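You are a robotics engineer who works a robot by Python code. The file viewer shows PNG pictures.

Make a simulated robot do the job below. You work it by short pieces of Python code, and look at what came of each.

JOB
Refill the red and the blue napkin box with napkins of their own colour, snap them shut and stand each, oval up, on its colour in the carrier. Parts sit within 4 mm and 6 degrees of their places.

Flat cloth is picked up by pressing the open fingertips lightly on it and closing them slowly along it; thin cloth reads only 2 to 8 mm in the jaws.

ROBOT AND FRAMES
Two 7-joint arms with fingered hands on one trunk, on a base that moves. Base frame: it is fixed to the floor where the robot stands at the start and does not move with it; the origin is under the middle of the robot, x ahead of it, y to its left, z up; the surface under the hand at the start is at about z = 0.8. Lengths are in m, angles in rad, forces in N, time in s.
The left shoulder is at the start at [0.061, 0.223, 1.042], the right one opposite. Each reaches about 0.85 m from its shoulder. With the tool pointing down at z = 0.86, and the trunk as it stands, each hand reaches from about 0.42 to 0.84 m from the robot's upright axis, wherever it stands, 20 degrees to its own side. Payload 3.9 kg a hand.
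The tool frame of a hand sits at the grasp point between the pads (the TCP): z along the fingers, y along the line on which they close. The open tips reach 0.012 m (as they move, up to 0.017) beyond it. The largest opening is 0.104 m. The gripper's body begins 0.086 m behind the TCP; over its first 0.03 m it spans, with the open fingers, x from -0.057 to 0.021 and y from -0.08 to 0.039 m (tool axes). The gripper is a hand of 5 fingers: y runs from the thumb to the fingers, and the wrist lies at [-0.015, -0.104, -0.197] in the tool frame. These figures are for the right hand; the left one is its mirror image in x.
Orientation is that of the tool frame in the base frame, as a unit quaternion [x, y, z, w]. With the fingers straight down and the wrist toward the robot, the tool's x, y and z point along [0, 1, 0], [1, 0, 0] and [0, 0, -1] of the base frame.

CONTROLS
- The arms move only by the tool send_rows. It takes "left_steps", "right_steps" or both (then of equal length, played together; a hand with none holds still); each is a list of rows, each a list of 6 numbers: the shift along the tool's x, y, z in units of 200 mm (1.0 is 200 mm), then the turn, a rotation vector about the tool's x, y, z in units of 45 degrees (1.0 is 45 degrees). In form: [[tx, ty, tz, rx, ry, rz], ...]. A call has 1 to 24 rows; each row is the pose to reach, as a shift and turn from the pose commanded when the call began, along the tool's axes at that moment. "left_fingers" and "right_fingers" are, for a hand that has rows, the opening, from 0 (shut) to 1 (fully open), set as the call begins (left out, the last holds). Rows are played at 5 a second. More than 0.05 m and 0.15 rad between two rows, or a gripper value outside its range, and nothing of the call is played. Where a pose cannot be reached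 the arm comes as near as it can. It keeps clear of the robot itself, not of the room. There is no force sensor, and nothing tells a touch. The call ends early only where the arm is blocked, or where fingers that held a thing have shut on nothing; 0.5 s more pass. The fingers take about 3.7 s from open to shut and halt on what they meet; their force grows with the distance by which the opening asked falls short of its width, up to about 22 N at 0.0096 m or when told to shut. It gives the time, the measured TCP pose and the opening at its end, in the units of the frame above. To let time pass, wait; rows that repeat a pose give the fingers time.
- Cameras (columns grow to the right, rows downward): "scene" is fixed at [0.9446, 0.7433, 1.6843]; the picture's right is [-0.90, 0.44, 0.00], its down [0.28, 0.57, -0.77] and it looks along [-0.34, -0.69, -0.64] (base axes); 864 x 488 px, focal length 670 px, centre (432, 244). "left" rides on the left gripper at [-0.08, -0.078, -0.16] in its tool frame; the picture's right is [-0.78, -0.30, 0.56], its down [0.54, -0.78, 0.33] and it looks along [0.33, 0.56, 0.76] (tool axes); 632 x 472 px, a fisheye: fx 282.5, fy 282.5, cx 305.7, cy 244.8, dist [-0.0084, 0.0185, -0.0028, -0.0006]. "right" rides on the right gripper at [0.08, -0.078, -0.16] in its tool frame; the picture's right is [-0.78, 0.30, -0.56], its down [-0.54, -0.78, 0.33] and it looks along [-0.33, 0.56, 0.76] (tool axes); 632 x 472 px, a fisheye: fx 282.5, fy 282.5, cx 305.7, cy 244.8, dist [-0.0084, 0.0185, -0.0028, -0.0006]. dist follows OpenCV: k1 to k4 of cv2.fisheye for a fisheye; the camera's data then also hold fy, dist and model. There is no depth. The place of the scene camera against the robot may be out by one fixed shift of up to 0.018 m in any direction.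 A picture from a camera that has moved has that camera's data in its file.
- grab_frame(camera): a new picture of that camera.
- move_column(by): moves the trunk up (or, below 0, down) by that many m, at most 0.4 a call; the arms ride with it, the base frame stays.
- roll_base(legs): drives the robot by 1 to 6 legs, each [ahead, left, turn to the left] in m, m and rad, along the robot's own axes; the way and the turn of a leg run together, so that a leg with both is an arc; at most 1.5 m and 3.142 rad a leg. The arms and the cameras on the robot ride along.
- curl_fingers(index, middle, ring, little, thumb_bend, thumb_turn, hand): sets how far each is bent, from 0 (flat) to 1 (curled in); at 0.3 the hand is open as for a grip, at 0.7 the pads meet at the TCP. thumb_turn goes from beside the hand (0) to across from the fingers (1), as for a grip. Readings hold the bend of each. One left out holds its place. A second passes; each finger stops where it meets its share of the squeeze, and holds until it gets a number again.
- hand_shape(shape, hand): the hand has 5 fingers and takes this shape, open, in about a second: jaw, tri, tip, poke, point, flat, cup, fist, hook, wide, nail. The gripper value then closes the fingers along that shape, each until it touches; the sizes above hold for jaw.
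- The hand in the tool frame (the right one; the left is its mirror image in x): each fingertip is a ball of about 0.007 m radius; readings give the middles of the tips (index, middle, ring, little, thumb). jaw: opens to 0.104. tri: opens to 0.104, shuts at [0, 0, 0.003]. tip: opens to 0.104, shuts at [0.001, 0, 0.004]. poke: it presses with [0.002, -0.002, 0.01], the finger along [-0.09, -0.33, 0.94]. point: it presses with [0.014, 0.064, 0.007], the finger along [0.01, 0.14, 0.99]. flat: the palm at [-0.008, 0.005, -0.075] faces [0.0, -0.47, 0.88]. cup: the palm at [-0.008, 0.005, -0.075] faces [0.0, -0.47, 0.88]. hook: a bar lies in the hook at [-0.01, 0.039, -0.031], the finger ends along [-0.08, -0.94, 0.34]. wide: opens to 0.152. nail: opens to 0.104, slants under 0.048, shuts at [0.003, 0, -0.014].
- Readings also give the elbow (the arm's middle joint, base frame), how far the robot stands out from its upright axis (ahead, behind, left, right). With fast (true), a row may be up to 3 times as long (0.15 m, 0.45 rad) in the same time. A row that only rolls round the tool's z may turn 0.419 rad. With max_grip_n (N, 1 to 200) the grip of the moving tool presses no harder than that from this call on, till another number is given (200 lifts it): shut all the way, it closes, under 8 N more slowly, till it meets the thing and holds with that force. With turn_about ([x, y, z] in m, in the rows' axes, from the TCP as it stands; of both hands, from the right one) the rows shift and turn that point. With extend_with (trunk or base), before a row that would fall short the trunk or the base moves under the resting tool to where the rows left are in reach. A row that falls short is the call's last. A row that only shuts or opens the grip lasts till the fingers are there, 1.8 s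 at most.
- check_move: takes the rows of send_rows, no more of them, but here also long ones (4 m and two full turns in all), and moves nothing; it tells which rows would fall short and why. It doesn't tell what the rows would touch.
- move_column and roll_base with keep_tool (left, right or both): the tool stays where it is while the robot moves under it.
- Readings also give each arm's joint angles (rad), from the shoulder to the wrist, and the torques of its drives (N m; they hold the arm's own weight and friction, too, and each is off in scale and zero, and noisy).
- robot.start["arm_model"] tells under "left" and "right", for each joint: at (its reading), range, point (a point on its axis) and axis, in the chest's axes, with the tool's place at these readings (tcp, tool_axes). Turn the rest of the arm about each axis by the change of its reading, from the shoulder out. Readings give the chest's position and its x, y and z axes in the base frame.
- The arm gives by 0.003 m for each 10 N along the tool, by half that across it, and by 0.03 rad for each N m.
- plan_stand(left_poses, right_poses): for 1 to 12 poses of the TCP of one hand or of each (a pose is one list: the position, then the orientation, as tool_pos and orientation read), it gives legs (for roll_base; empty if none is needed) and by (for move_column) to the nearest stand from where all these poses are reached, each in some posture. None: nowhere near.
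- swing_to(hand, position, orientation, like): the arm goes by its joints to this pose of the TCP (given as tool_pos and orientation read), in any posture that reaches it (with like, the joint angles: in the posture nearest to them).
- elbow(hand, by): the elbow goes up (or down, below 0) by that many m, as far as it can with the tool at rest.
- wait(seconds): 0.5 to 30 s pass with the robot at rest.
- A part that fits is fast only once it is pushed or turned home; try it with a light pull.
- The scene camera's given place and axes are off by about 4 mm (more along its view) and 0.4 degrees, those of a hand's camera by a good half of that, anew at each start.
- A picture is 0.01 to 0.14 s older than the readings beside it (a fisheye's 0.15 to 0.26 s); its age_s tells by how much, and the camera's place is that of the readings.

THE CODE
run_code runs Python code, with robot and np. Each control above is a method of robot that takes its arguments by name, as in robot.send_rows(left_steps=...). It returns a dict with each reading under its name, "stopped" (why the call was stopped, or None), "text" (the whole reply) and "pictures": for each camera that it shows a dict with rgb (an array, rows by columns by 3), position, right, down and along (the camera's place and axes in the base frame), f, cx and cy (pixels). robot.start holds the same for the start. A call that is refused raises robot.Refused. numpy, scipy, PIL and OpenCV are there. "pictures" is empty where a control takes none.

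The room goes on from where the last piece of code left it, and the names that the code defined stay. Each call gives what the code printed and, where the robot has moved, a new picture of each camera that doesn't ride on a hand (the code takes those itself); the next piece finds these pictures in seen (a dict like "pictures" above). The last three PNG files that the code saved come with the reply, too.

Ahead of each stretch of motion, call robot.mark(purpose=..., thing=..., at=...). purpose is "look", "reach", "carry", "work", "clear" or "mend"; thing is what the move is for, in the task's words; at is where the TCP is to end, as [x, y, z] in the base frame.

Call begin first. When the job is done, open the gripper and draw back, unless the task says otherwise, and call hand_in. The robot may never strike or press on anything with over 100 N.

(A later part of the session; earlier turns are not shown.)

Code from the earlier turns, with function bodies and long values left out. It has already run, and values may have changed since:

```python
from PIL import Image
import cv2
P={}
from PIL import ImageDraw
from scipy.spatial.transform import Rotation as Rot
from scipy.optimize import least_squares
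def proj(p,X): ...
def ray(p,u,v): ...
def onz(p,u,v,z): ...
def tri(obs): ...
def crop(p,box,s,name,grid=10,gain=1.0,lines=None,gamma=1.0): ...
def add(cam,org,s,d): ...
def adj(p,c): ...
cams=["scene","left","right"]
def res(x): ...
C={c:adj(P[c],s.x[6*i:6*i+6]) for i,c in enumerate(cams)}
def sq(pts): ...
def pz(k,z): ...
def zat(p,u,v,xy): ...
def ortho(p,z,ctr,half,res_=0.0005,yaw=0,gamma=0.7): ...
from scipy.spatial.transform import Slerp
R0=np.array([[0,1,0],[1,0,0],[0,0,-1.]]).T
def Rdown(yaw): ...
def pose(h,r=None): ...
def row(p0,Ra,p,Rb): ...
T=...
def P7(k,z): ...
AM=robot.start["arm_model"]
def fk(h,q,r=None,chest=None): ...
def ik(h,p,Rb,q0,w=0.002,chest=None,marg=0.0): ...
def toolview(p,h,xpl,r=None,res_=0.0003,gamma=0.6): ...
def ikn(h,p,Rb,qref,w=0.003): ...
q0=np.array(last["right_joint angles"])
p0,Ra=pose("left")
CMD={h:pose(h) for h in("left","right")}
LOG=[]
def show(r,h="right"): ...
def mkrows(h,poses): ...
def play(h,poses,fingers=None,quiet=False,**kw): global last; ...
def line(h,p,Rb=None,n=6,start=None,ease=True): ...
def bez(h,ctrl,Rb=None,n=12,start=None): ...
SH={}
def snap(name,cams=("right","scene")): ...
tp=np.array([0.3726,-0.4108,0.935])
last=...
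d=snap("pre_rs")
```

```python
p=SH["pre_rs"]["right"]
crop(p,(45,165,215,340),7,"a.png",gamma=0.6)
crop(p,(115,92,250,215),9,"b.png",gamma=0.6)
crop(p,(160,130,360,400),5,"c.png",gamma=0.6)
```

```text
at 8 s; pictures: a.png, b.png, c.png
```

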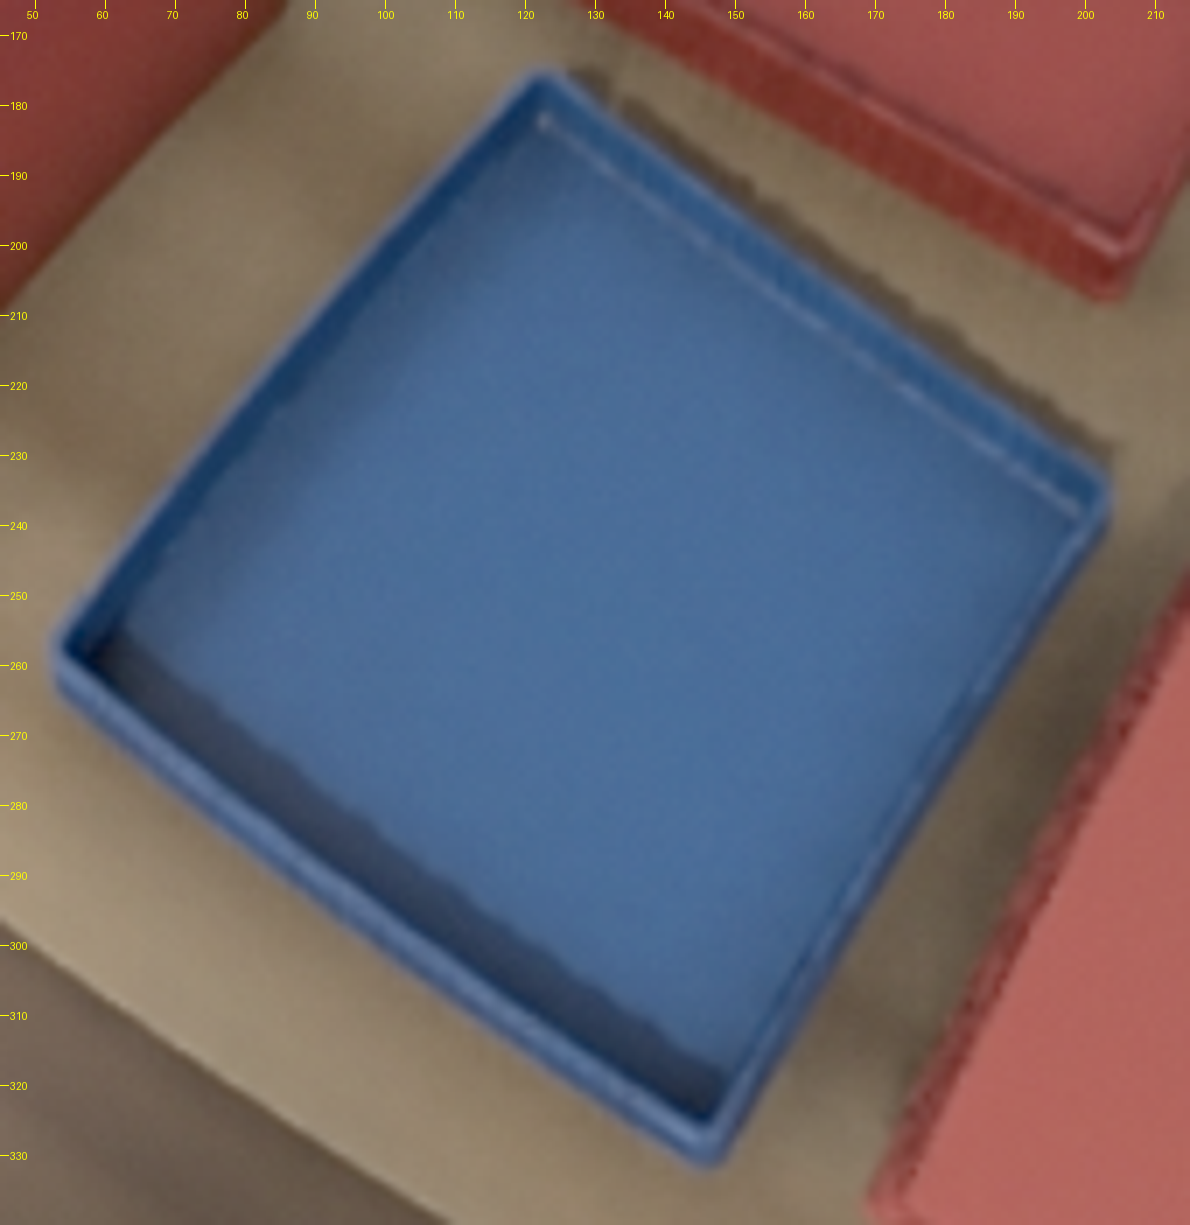

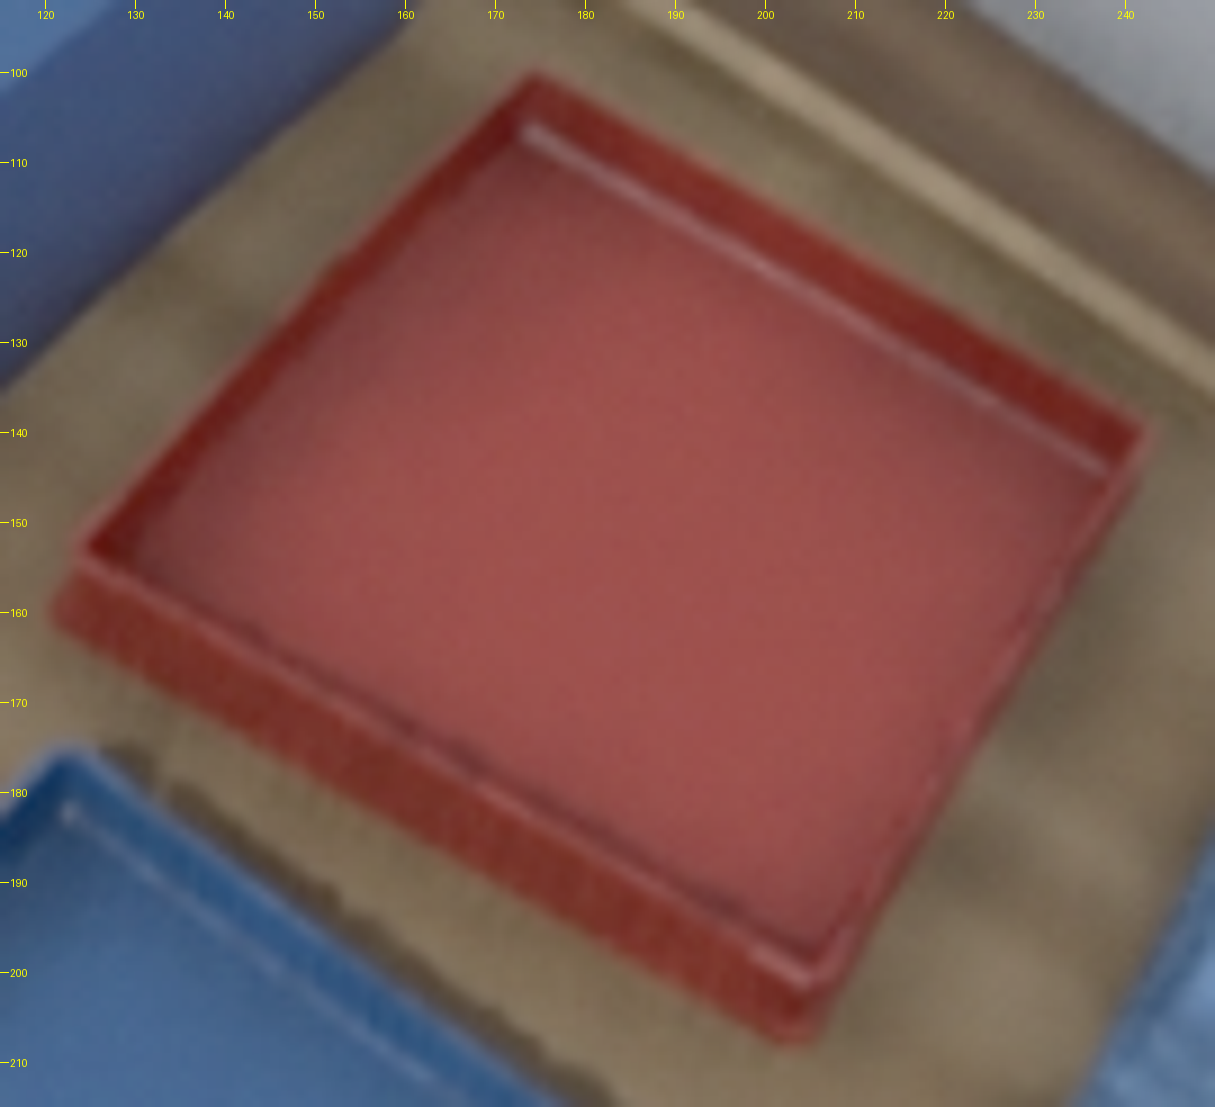

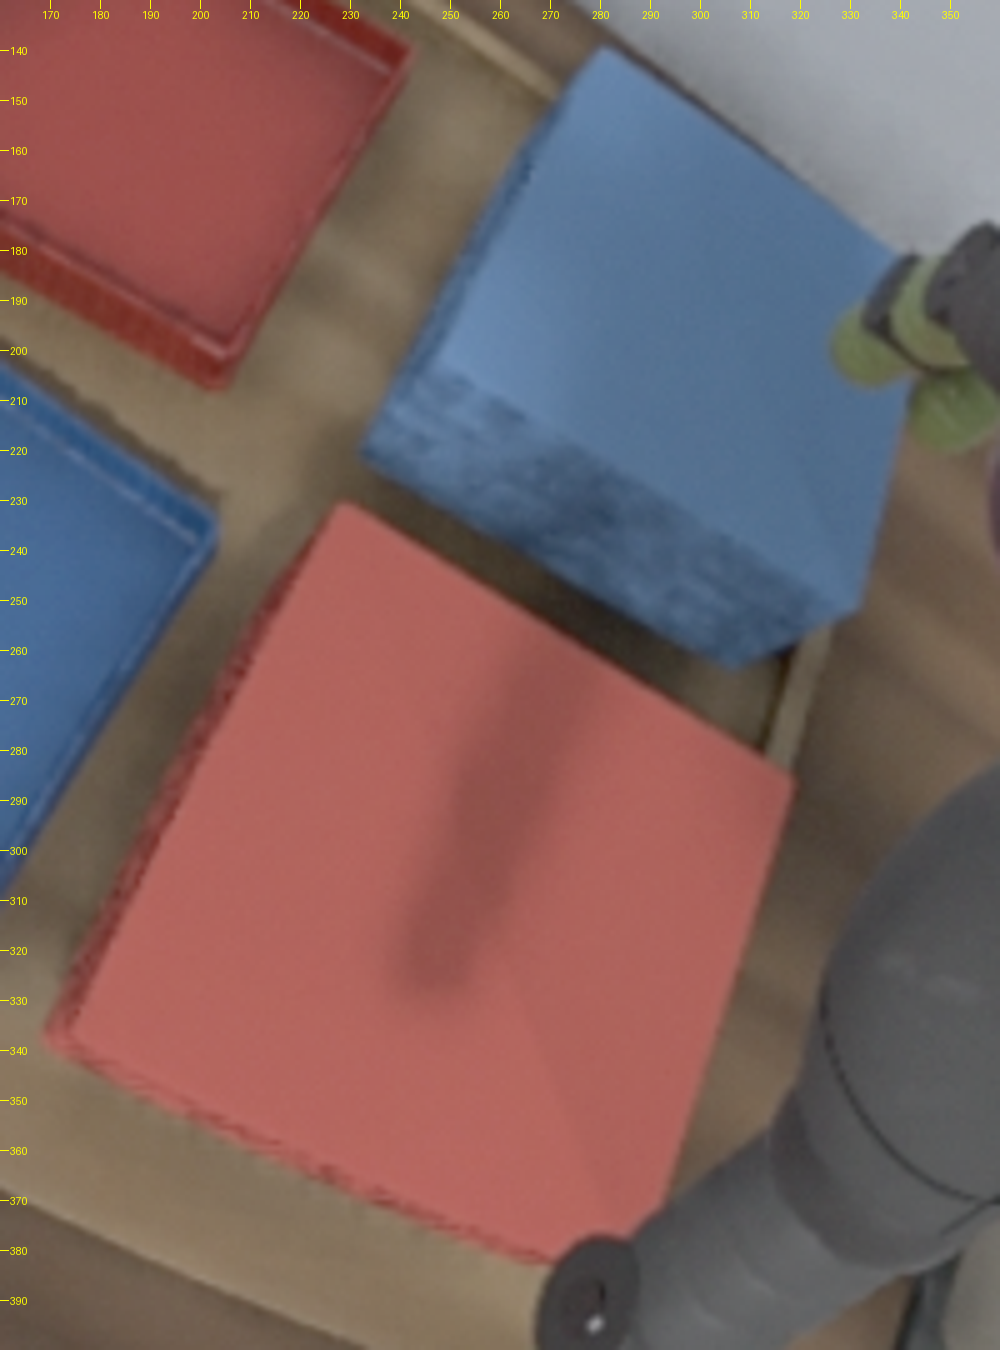

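```python
from scipy.ndimage import map_coordinates
def boxc(b):
    # b: x,y,zbottom,yaw(deg),size,height,[roll,pitch deg about own axes]
    Rm=Rot.from_euler("ZYX",[b[3],b[7] if len(b)>6 else 0,b[6] if len(b)>6 else 0],degrees=True).as_matrix()
    s=b[4]/2; L=np.array([[s,s,0],[s,-s,0],[-s,-s,0],[-s,s,0],[s,s,b[5]],[s,-s,b[5]],[-s,-s,b[5]],[-s,s,b[5]]])
    return L@Rm.T+np.array(b[:3]),Rm
FACES=[((0,1,5,4),(1,0,0)),((1,2,6,5),(0,-1,0)),((2,3,7,6),(-1,0,0)),((3,0,4,7),(0,1,0)),((4,5,6,7),(0,0,1)),((0,1,2,3),(0,0,-1))]
def sil(p,b):
    V,Rm=boxc(b); cnt={}
    for f,n in FACES:
        if (Rm@n)@(p["position"]-V[f[0]])>0:
            for i in range(4):
                e=tuple(sorted((f[i],f[(i+1)%4]))); cnt[e]=cnt.get(e,0)+1
    return [e for e in cnt if cnt[e]==1],[e for e in cnt if cnt[e]==2]
def cmeas(p,col):
    a=p["rgb"].astype(float)
    return a[...,0]-1.25*a[...,1] if col=="r" else a[...,2]-0.62*a[...,0]
def hits(p,X,b,pad=0.002):
    V,Rm=boxc(b); o=Rm.T@(p["position"]-np.array(b[:3])); d=Rm.T@(X-p["position"])
    lo=np.array([-b[4]/2-pad]*2+[-pad]); hi=np.array([b[4]/2+pad]*2+[b[5]+pad])
    t1=(lo-o)/d; t2=(hi-o)/d; a=np.minimum(t1,t2).max(); c=np.maximum(t1,t2).min()
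    return a if a<c else None
def findedges(p,b,col,others=(),rad=4,thr=12):
    V,_=boxc(b); M=cmeas(p,col); out=[]; cen=proj(p,V.mean(0))[0]; a=p["rgb"].astype(float)
    for e in sil(p,b)[0]:
        n=max(2,int(np.linalg.norm(np.diff(proj(p,V[list(e)]),axis=0))/5))
        for t in (np.linspace(0.1,0.9,n) if n>2 else [0.4,0.6]):
            X=V[e[0]]*(1-t)+V[e[1]]*t; u=proj(p,X)[0]; g=proj(p,X+1e-3*(V[e[1]]-V[e[0]]))[0]-u
            if not(6<u[0]<M.shape[1]-6 and 6<u[1]<M.shape[0]-6): continue
            if p.get("model") and np.hypot(u[0]-p["cx"],u[1]-p["cy"])>312: continue
            hs=[(hits(p,X,o),oc) for o,oc in others]
            if any(h is not None and (h<1 or oc==col) for h,oc in hs): continue
            nn=np.array([g[1],-g[0]])/np.linalg.norm(g)
            if nn@(u-cen)<0: nn=-nn
            s=np.arange(-rad-2,rad+2.01,0.25); q=u[None]+s[:,None]*nn-0.5
            pr=map_coordinates(M,[q[:,1],q[:,0]],order=1); gr=-(pr[4:]-pr[:-4]); sm=s[2:-2]
            i=np.argmax(gr*(np.abs(sm)<=rad))
            if gr[i]<thr*0.4: continue
            w=np.clip(gr-0.5*gr[i],0,None)*(np.abs(sm-sm[i])<2); s0=(w*sm).sum()/w.sum()
            co=np.array([map_coordinates(a[...,k],[[u[1]+(s0+3)*nn[1]-.5],[u[0]+(s0+3)*nn[0]-.5]],order=1)[0] for k in range(3)])
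            wood=co[0]>1.15*co[2] and 1.03*co[1]<co[0]<1.9*co[1] and co[0]>20
            oth=(co[2]>1.5*co[0]) if col=="r" else (co[0]>2*co[1])
            if not(wood or oth): continue
            out.append((e,t,u+s0*nn,nn))
    return out
def pack(E): return (np.array([e[0][0] for e in E],int),np.array([e[0][1] for e in E],int),np.array([e[1] for e in E])[:,None],np.array([e[2] for e in E]),np.array([e[3] for e in E]))
def eres(p,b,K):
    V,_=boxc(b); X=V[K[0]]*(1-K[2])+V[K[1]]*K[2]; return ((proj(p,X)-K[3])*K[4]).sum(1)
def adjl(p,c,c2=np.zeros(6)):
    A=np.array([p["right"],p["down"],p["along"]]).T
    return adj(p,np.r_[A@c[:3],A@c[3:]]+c2)
def wire(b,col="yellow",p=None):
    V,_=boxc(b)
    if p is None: return [(V[[0,1,2,3,0]],col),(V[[4,5,6,7,4]],col)]+[(V[[i,i+4]],col) for i in range(4)]
    s,i=sil(p,b); return [(V[list(e)],col) for e in s+i]
names=["rc","bc","rb","bb","rs","bs"]
def unpackB(x):
    zt,cs,ch,bs_,bh,ss,sh,sz=x[18:26]; B={}
    for i,n in enumerate(names):
        d={"c":(zt,cs,ch),"b":(zt,bs_,bh),"s":(sz,ss,sh)}[n[1]]
        B[n]=[x[3*i],x[3*i+1],d[0],x[3*i+2],d[1],d[2]]
    return B
views=[("s0","scene"),("start","left"),("start","right"),("pre_rs","right")]
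x=np.r_[np.array([T[n] for n in names]).ravel(),.8135,.114,.059,.113,.0145,.105,.048,.827,np.zeros(18),np.zeros(6*len(views))]
ps=P["scene"]; A=np.array([ps["right"],ps["down"],ps["along"]]); x[26:32]=np.r_[A@[-0.0013,-0.0087,-0.0083],A@[-0.0026,-0.0061,-0.0005]]
def camv(x,j):
    n,c=views[j]; i=cams.index(c); return adjl(SH[n][c],x[26+6*i:32+6*i],x[44+6*j:50+6*j])
for it in range(3):
    B=unpackB(x); EE=[]
    for j in range(len(views)):
        p=camv(x,j)
        for n in names:
            E=findedges(p,B[n],n[0],[(B[o],o[0]) for o in names if o!=n],rad=4 if it==0 else 2)
            if E: EE.append((j,n,pack(E)))
    def f(x):
        B=unpackB(x); cv=[camv(x,j) for j in range(len(views))]
        r=np.concatenate([eres(cv[j],B[n],K) for j,n,K in EE])/0.4
        r=np.sign(r)*np.sqrt(2*(np.sqrt(1+r*r)-1))*0.6
        return np.r_[r,x[26:32]/([.011]*3+[.006]*3),x[32:44]/(([.002]*3+[.004]*3)*2),x[44:]/(([.001]*3+[.0015]*3)*len(views))]
    sol=least_squares(f,x,x_scale="jac"); x=sol.x
B=unpackB(x)
for n in names: print(n,np.round(B[n],4))
print(np.round(x[26:].reshape(-1,6),4), np.std(np.concatenate([eres(camv(x,j),B[n],K) for j,n,K in EE])))
XF=x.copy(); HE={c:x[26+6*i:32+6*i] for i,c in enumerate(cams)}; SC=camv(x,0)
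p=camv(x,3); crop(p,(0,20,360,400),3,"a.png",grid=0,gamma=.6,lines=sum([wire(B[n],p=p) for n in names],[]))
crop(SC,(325,130,520,310),6,"b.png",grid=0,gamma=.6,lines=sum([wire(B[n],p=SC) for n in names],[]))
```

```text
rc [  0.4617  -0.131    0.8109 -20.5348   0.116    0.0594]
bc [  0.6019  -0.1745   0.8109 -15.1751   0.116    0.0594]
rb [  0.5582  -0.3132   0.8109 -13.389    0.1163   0.0147]
bb [ 4.16800e-01 -2.87600e-01  8.10900e-01 -2.04456e+01  1.16300e-01
  1.47000e-02]
rs [  0.3742  -0.4083   0.8254 -17.5314   0.1058   0.0491]
bs [  0.5144  -0.4524   0.8254 -14.4982   0.1058   0.0491]
[[-0.0087  0.0037  0.0006 -0.0006  0.0002  0.0025]
 [-0.0012  0.0024  0.001  -0.0025 -0.0027 -0.0002]
 [ 0.0031 -0.001   0.0014 -0.0013 -0.0045  0.0065]
 [ 0.0001 -0.     -0.     -0.     -0.0001 -0.0001]
 [-0.0002  0.0006 -0.0002  0.0004  0.0001  0.0003]
 [ 0.0003  0.0007 -0.001   0.0004 -0.0024  0.0034]
 [-0.0001 -0.0014  0.0013  0.0013  0.0022 -0.004 ]] 0.4063941101498851
at 8 s; pictures: a.png, b.png
```

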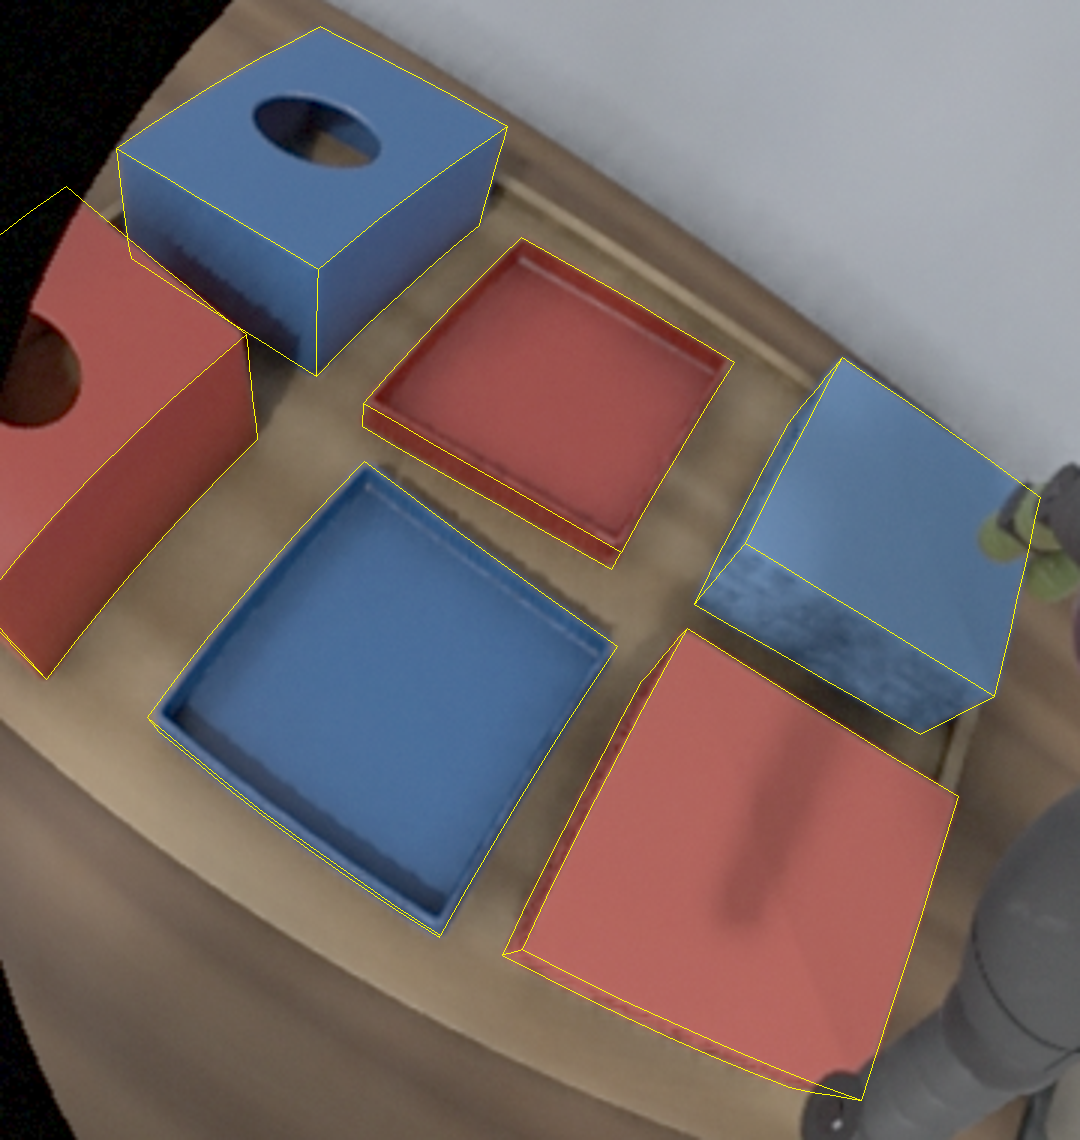

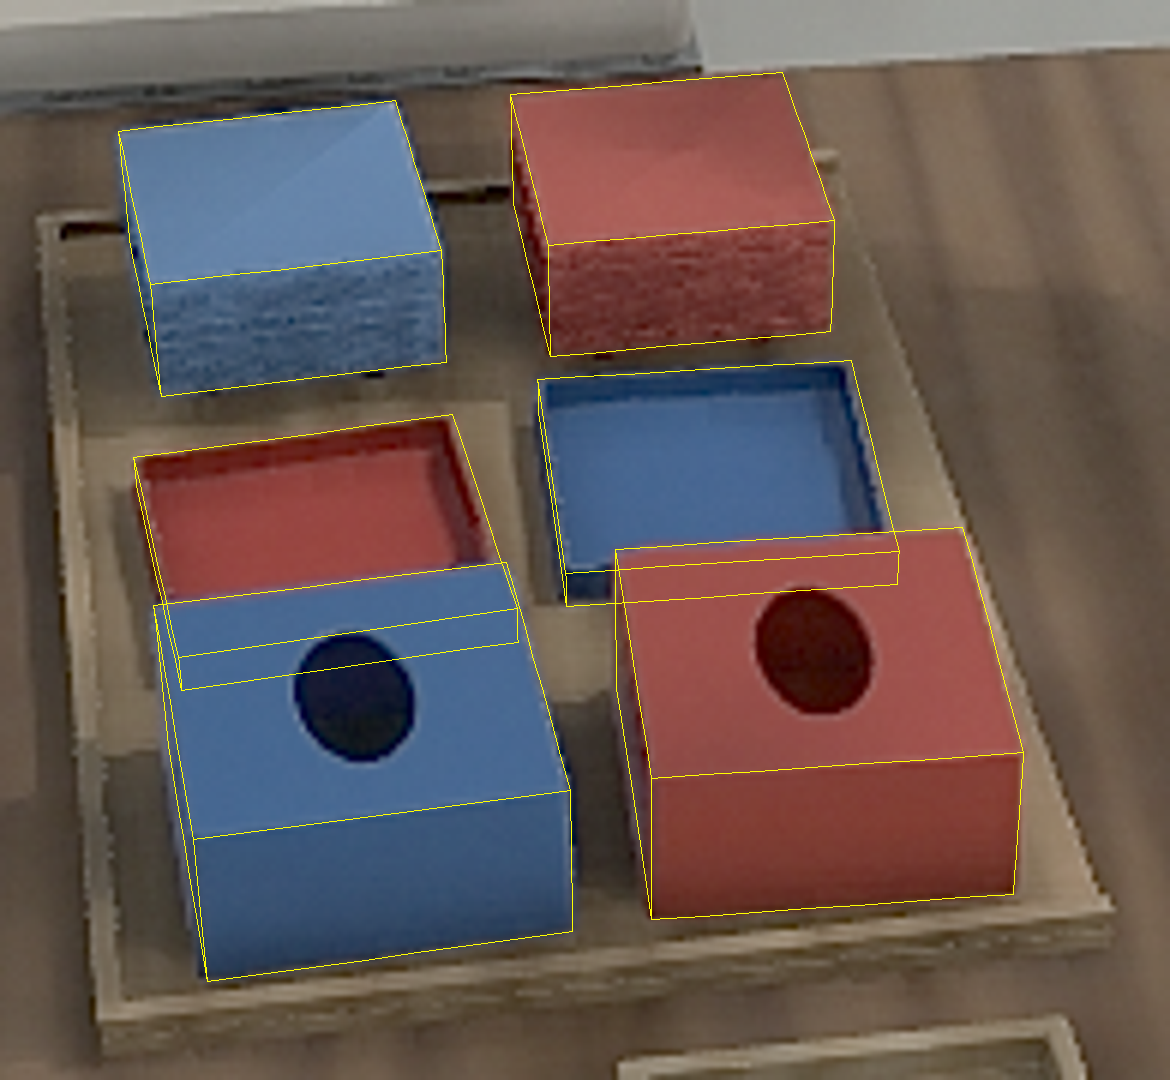

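```python
def uv(yaw): a=np.radians(yaw); return np.array([np.cos(a),np.sin(a),0]),np.array([-np.sin(a),np.cos(a),0])
Z=np.array([0,0,1.])
U,V=uv(-17.6)
g=np.array([0.3738,-0.4090,0.8630])+0.003*V-0.002*U
robot.mark(purpose="reach",thing="red napkins",at=list(g))
play("right",line("right",g,Rdown(-17.6),n=8),fingers=0.82)
d=snap("at_rs")
Image.fromarray(d["right"]["rgb"]).resize((1264,944),Image.LANCZOS).save("r.png")
crop(d["scene"],(380,90,500,210),8,"s.png",gamma=.6)
```

```text
t 9.6 stopped None pos [ 0.3726 -0.4048  0.8623] cmd [ 0.3728 -0.4055  0.863 ] rpy [  0.09  -0.07 -17.73] w 0.1251
  q [1.557, 1.792, -1.326, 2.402, 1.098, -1.204, 1.028] tau [4.97, 3.98, 5.19, -0.05, -0.66, 0.6, -0.11] chest [0.0208, 0.0003, 1.0494]
  tips [[0.0053, 0.0684, -0.0042], [-0.0109, 0.0687, -0.0017], [-0.0281, 0.0703, -0.0062], [-0.0435, 0.0663, -0.0276], [0.0004, -0.0695, -0.0039]] [0.25, 0.24, 0.23, 0.16, 0.0, 1.0]
at 10 s; pictures: scene, r.png, s.png
```

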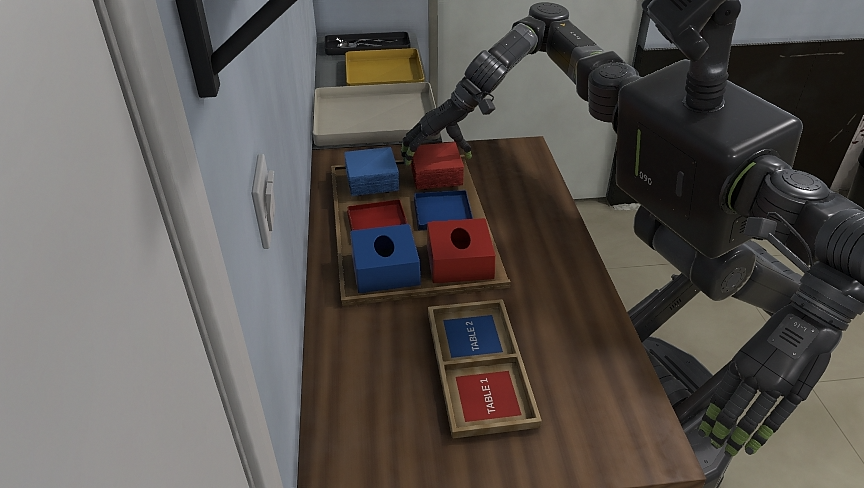

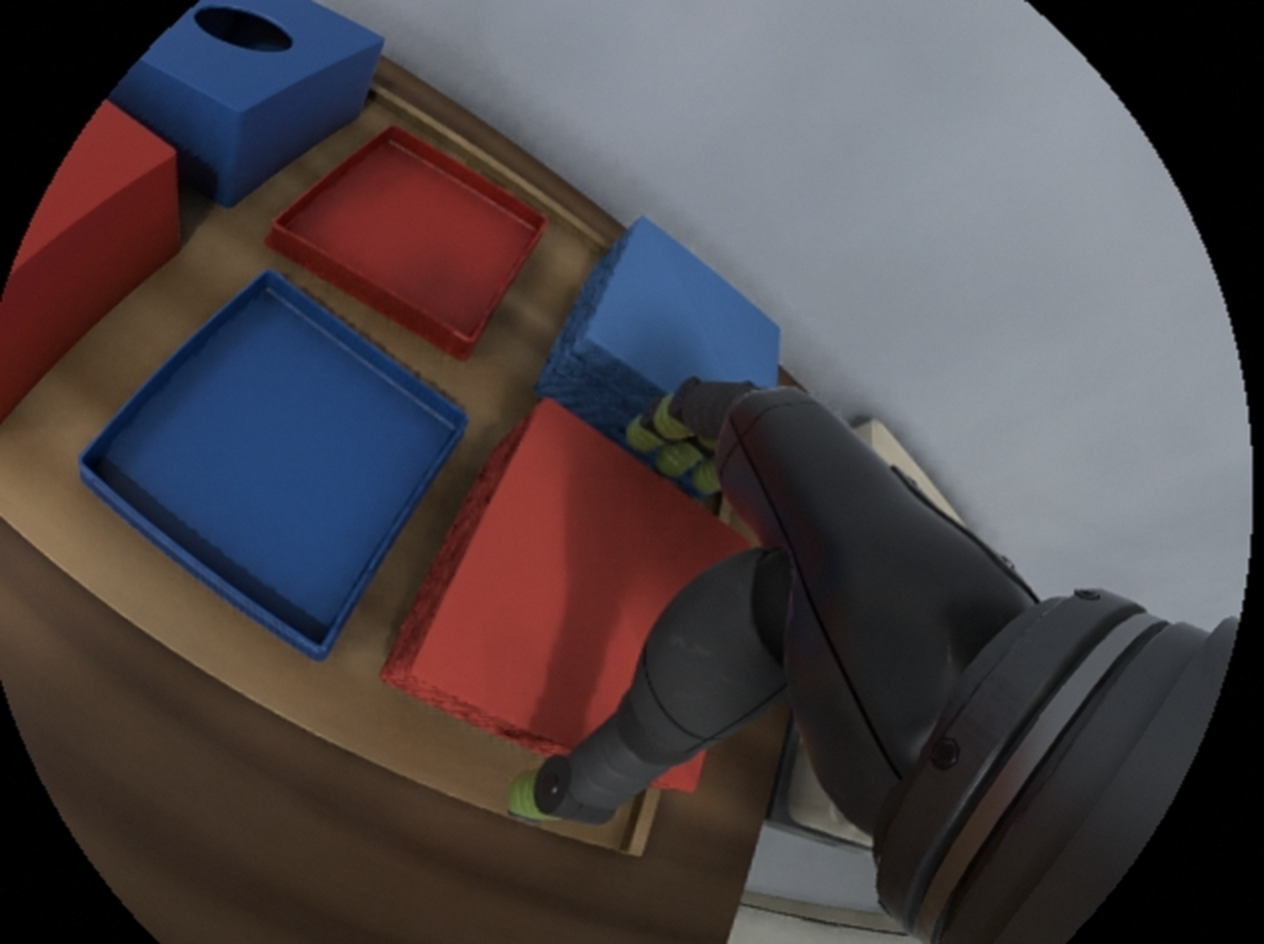

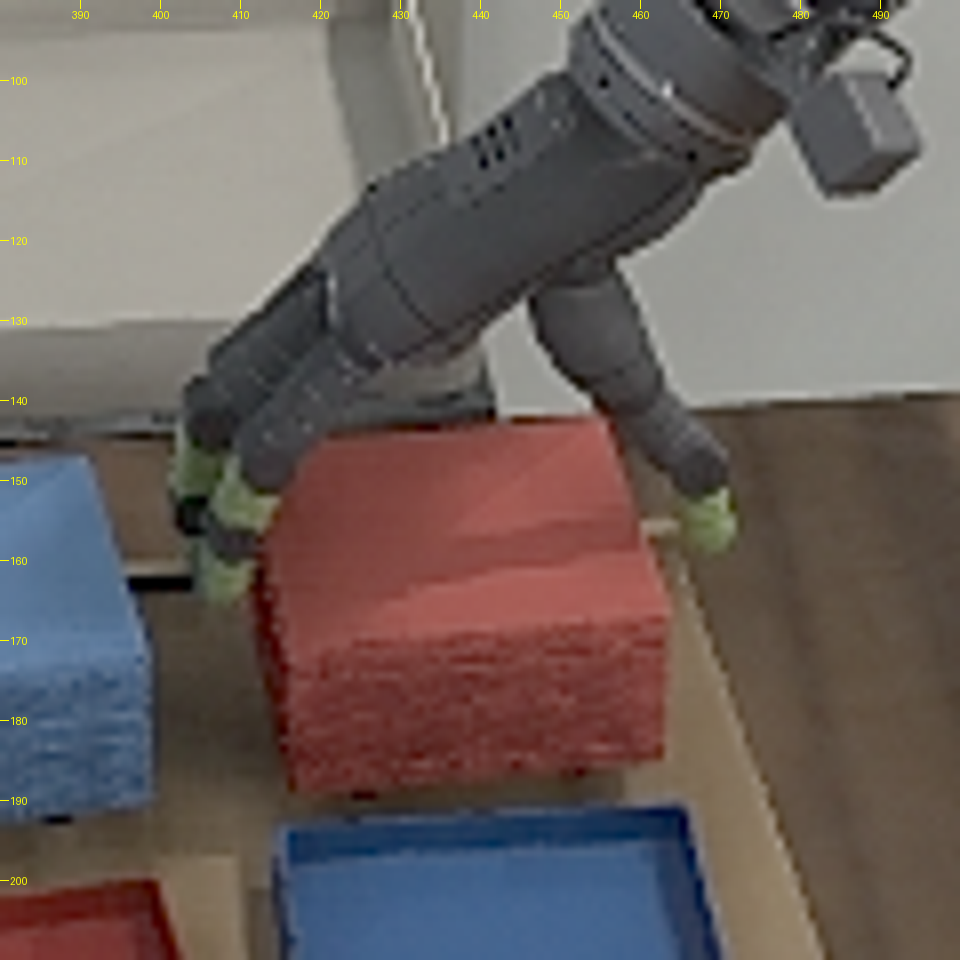

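```python
def bigfit(x,nit=3):
    for it in range(nit):
        B=unpackB(x); EE=[]
        for j in range(len(views)):
            p=camv(x,j)
            for n in names:
                E=findedges(p,B[n],n[0],[(B[o],o[0]) for o in names if o!=n],rad=4 if it==0 else 2)
                if E: EE.append((j,n,pack(E)))
        def f(x):
            B=unpackB(x); cv=[camv(x,j) for j in range(len(views))]
            r=np.concatenate([eres(cv[j],B[n],K) for j,n,K in EE])/0.4
            r=np.sign(r)*np.sqrt(2*(np.sqrt(1+r*r)-1))*0.6
            return np.r_[r,x[26:32]/([.011]*3+[.006]*3),x[32:44]/(([.002]*3+[.004]*3)*2),x[44:]/(([.001]*3+[.002]*3)*len(views))]
        x=least_squares(f,x,x_scale="jac").x
    return x
views.append(("at_rs","right")); x=bigfit(np.r_[XF,XF[-6:]]); B=unpackB(x)
for n in names: print(n,np.round(B[n],4).tolist())
print(np.round(x[26:].reshape(-1,6),4))
XF=x.copy(); HE={c:x[26+6*i:32+6*i] for i,c in enumerate(cams)}; SC=camv(x,0)
p=camv(x,4); crop(p,(0,0,400,420),3,"a.png",grid=0,gamma=.6,lines=sum([wire(B[n],p=p) for n in names],[]))
print(last["robot x, y, heading"],robot.start["robot x, y, heading"])
Image.fromarray(ortho(p,B["bb"][2]+B["bb"][5],B["bb"][:2],(0.07,0.07),0.000125,B["bb"][3])).save("b.png")
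```

```text
rc [0.4618, -0.1308, 0.8073, -20.5641, 0.1169, 0.0596]
bc [0.6032, -0.1745, 0.8073, -15.3031, 0.1169, 0.0596]
rb [0.559, -0.3144, 0.8073, -13.5, 0.1173, 0.0141]
bb [0.4165, -0.2884, 0.8073, -20.5902, 0.1173, 0.0141]
rs [0.3736, -0.4102, 0.8208, -17.5898, 0.1068, 0.0494]
bs [0.515, -0.4548, 0.8208, -14.5696, 0.1068, 0.0494]
[[-0.0097  0.003  -0.0072 -0.003   0.0005  0.002 ]
 [-0.0018  0.0026  0.0012 -0.0025 -0.0037  0.0003]
 [ 0.0032 -0.0001  0.0015 -0.0014 -0.0051  0.0062]
 [ 0.0001  0.      0.      0.0002 -0.0003 -0.0002]
 [-0.0002  0.0008 -0.0002  0.0009  0.      0.0006]
 [ 0.0001  0.0003 -0.0012  0.0004 -0.0036  0.003 ]
 [-0.0002 -0.0022 -0.0002  0.0024  0.0024 -0.0055]
 [ 0.0002  0.0011  0.0015  0.0001  0.001   0.0015]]
[0.0005, -0.0021, 0.003] [0.0005, -0.0021, 0.003]
at 10 s; pictures: a.png, b.png
```

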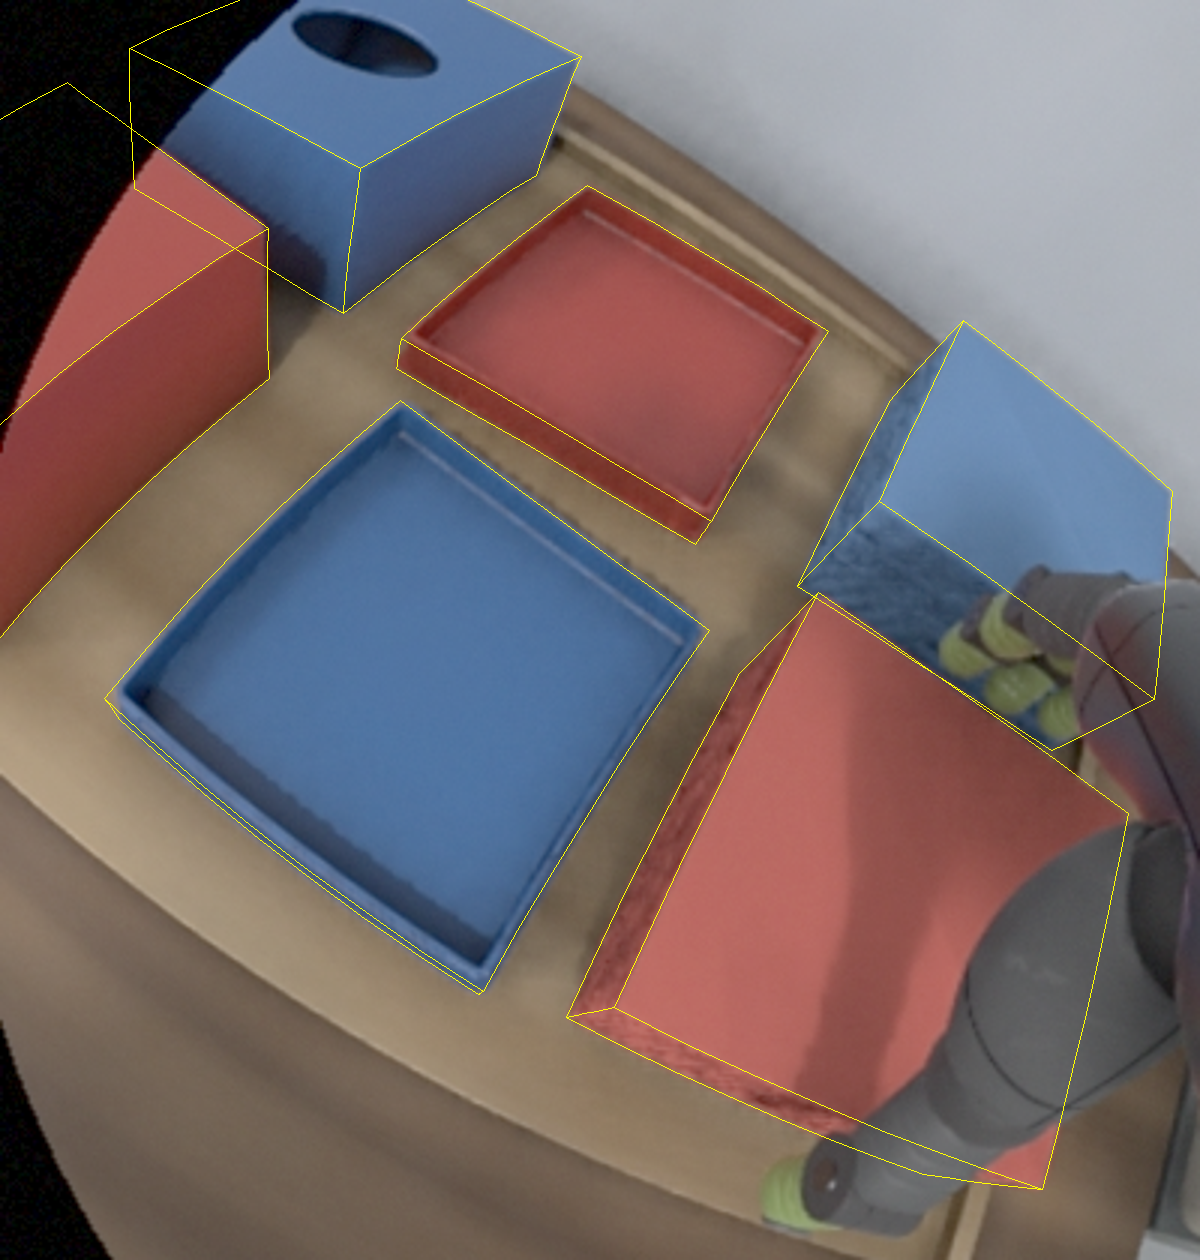

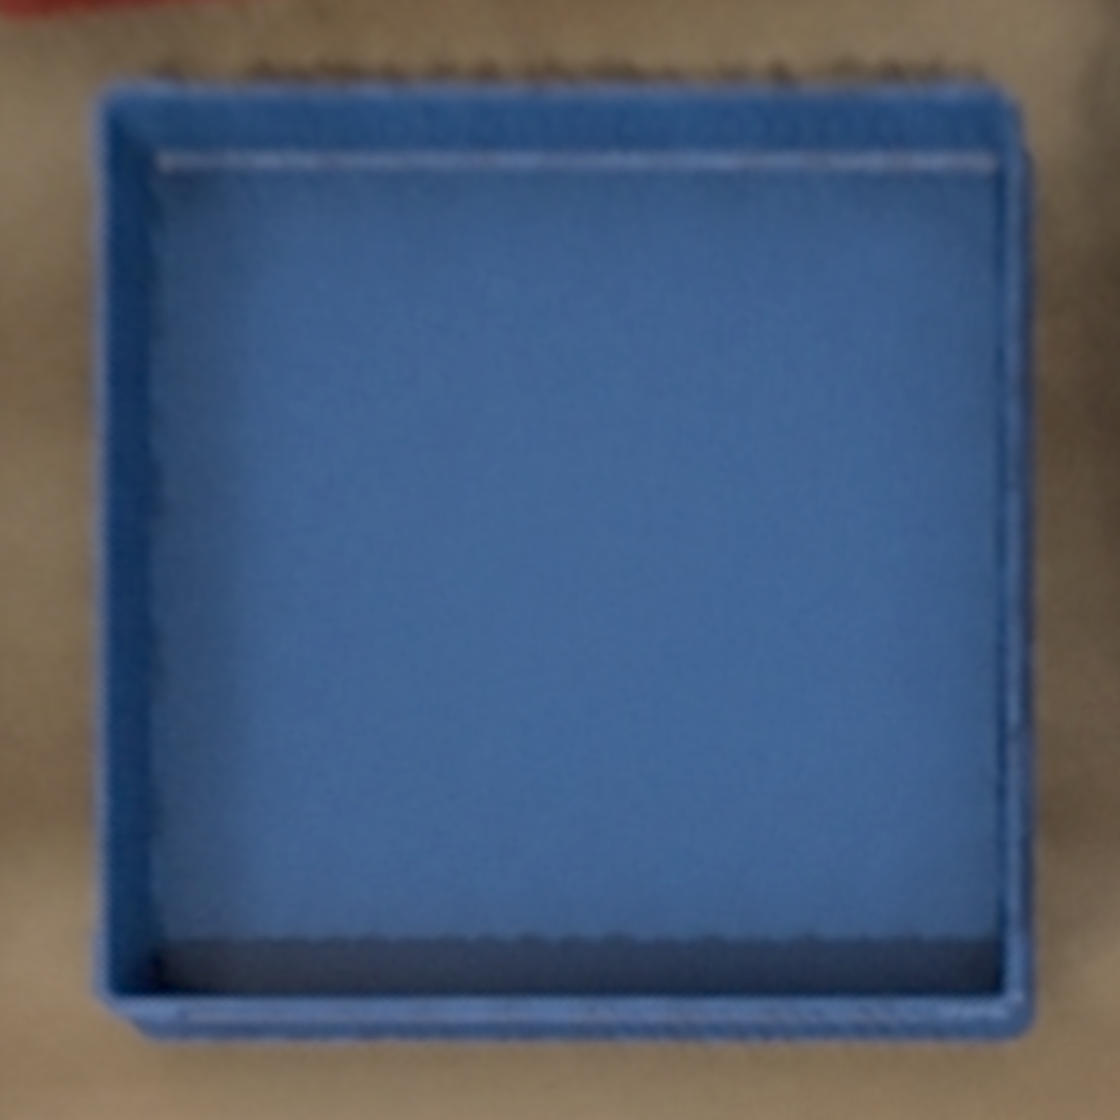

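```python
def boxc(b):
    # x,y,zbottom,yaw,size,height,[roll,pitch,[top size]]
    w,pt,rl=np.radians([b[3],b[7] if len(b)>6 else 0,b[6] if len(b)>6 else 0])
    c,s=np.cos,np.sin
    Rm=np.array([[c(w),-s(w),0],[s(w),c(w),0],[0,0,1]])@np.array([[c(pt),0,s(pt)],[0,1,0],[-s(pt),0,c(pt)]])@np.array([[1,0,0],[0,c(rl),-s(rl)],[0,s(rl),c(rl)]])
    s=b[4]/2; t=b[8]/2 if len(b)>8 else s
    L=np.array([[s,s,0],[s,-s,0],[-s,-s,0],[-s,s,0],[t,t,b[5]],[t,-t,b[5]],[-t,-t,b[5]],[-t,t,b[5]]])
    return L@Rm.T+np.array(b[:3]),Rm
def sil(p,b):
    V,Rm=boxc(b); cnt={}
    for f,n in FACES:
        nn=np.cross(V[f[1]]-V[f[0]],V[f[2]]-V[f[1]]); nn*=np.sign(nn@(Rm@n))
        if nn@(p["position"]-V[f[0]])>0:
            for i in range(4):
                e=tuple(sorted((f[i],f[(i+1)%4]))); cnt[e]=cnt.get(e,0)+1
    return [e for e in cnt if cnt[e]==1 and not(len(b)>8 and e[1]-e[0]==4)],[e for e in cnt if cnt[e]==2]
def unpackB(x):
    zt,cs,ch,bs_,bh,ss,sh,sz=x[18:26]; B={}
    for i,n in enumerate(names):
        d={"c":(zt,cs,ch),"b":(zt,bs_,bh),"s":(sz,ss,sh)}[n[1]]
        B[n]=[x[3*i],x[3*i+1],d[0],x[3*i+2],d[1],d[2]]+([0,0,x[44]] if n[1]=="b" else [])
    return B
def intr(p,k):
    q=dict(p); q["f"]=p["f"]*(1+k[0]); q["fy"]=q["f"]; q["cx"]=p["cx"]+k[1]; q["cy"]=p["cy"]+k[2]; return q
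def camv(x,j):
    n,c=views[j]; i=cams.index(c); p=adjl(SH[n][c],x[26+6*i:32+6*i],x[50+6*j:56+6*j])
    return intr(p,x[45:48]) if c=="right" else p
def bigfit(x,nit=3):
    for it in range(nit):
        B=unpackB(x); EE=[]
        for j in range(len(views)):
            p=camv(x,j)
            for n in names:
                if n in GONE.get(views[j][0],()): continue
                E=findedges(p,B[n],n[0],[(B[o],o[0]) for o in names if o!=n],rad=4 if it==0 else 2)
                if E: EE.append((j,n,pack(E)))
        def f(x):
            B=unpackB(x); cv=[camv(x,j) for j in range(len(views))]
            r=np.concatenate([eres(cv[j],B[n],K)+x[48+(views[j][1]=="scene")] for j,n,K in EE])/0.4
            r=np.sign(r)*np.sqrt(2*(np.sqrt(1+r*r)-1))*0.6
            return np.r_[r,x[26:32]/([.011]*3+[.006]*3),x[32:44]/(([.002]*3+[.004]*3)*2),x[45:50]/[.003,1,1,.5,.5],x[50:]/(([.0007]*3+[.002]*3)*len(views))]
        s=least_squares(f,x,x_scale="jac"); x=s.x
    print("cost",s.cost,"per view",[round(float(np.std(np.concatenate([eres(camv(x,j),unpackB(x)[n],K) for jj,n,K in EE if jj==j]))),2) for j in range(len(views))])
    return x
GONE={}
x=bigfit(np.r_[XF[:44],0.113,0,0,0,0,0,XF[44:]]); B=unpackB(x)
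for n in names: print(n,np.round(B[n],4).tolist())
print(np.round(x[26:].reshape(-1,6),4))
XG=x.copy(); HE={c:x[26+6*i:32+6*i] for i,c in enumerate(cams)}; SC=camv(x,0)
p=camv(x,4); crop(p,(30,50,290,340),4,"a.png",grid=0,gamma=.6,lines=sum([wire(B[n],p=p) for n in names],[]))
```

```text
cost 149.05796066204687 per view [0.59, 0.47, 0.26, 0.33, 0.33]
rc [0.4625, -0.1307, 0.8067, -20.516, 0.1169, 0.0595]
bc [0.6045, -0.1743, 0.8067, -15.1721, 0.1169, 0.0595]
rb [0.5607, -0.3146, 0.8067, -13.5151, 0.1186, 0.014, 0.0, 0.0, 0.1167]
bb [0.4176, -0.2888, 0.8067, -20.4889, 0.1186, 0.014, 0.0, 0.0, 0.1167]
rs [0.3742, -0.4113, 0.819, -17.6403, 0.1072, 0.0495]
bs [0.5166, -0.4563, 0.819, -14.4992, 0.1072, 0.0495]
[[-9.1000e-03  2.2000e-03 -8.2000e-03 -4.1000e-03 -7.0000e-04  8.0000e-04]
 [-2.7000e-03  2.6000e-03  1.0000e-03 -2.9000e-03 -5.0000e-03 -5.0000e-04]
 [ 3.5000e-03  4.0000e-04  2.3000e-03 -2.5000e-03 -4.0000e-04  6.5000e-03]
 [ 1.1670e-01 -2.4000e-03  1.0199e+00  9.4750e-01  1.8100e-01 -8.4200e-02]
 [ 0.0000e+00  0.0000e+00  0.0000e+00  4.0000e-04 -3.0000e-04 -0.0000e+00]
 [-1.0000e-04  5.0000e-04 -0.0000e+00  1.1000e-03 -1.0000e-04  9.0000e-04]
 [ 0.0000e+00  2.0000e-04 -7.0000e-04 -1.0000e-04 -3.6000e-03  3.8000e-03]
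 [-3.0000e-04 -1.8000e-03 -3.0000e-04  1.2000e-03  2.5000e-03 -6.3000e-03]
 [ 2.0000e-04  1.2000e-03  1.1000e-03  8.0000e-04  6.0000e-04  9.0000e-04]]
at 10 s; pictures: a.png
```

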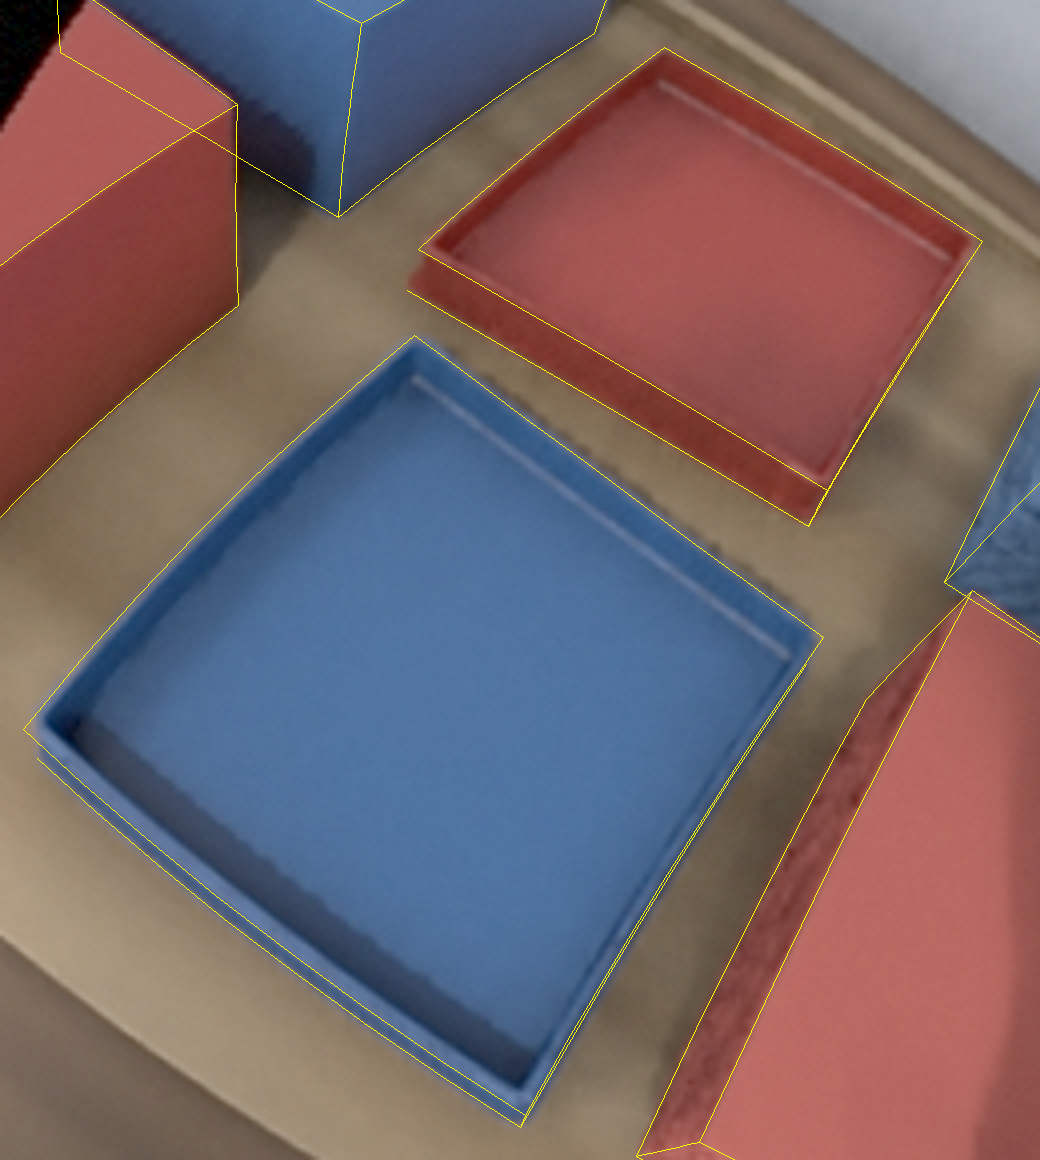

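```python
g=np.array([0.3730,-0.4075,0.857])
robot.mark(purpose="reach",thing="red napkins",at=list(g))
play("right",line("right",g,n=1),quiet=True)
play("right",[CMD["right"]],fingers=0.102/0.152,max_grip_n=12)
d=snap("grip_rs")
Image.fromarray(d["right"]["rgb"]).resize((1264,944),Image.LANCZOS).save("r.png")
crop(d["scene"],(380,90,500,210),8,"s.png",gamma=.6)
```

```text
t 11.5 stopped None pos [ 0.3723 -0.4071  0.8576] cmd [ 0.373  -0.4075  0.857 ] rpy [  0.02  -0.16 -17.73] w 0.1108
  q [1.597, 1.798, -1.381, 2.402, 1.08, -1.194, 1.025] tau [5.62, 2.76, 5.32, -0.11, -0.56, 0.41, -0.16] chest [0.0219, 0.0005, 1.0478]
  tips [[0.0068, 0.0609, 0.0013], [-0.0104, 0.0602, 0.0021], [-0.0284, 0.0613, -0.0004], [-0.0433, 0.0562, -0.0186], [-0.0006, -0.0585, 0.0011]] [0.3, 0.29, 0.29, 0.31, 0.38, 0.97]
at 11 s; pictures: scene, r.png, s.png
```

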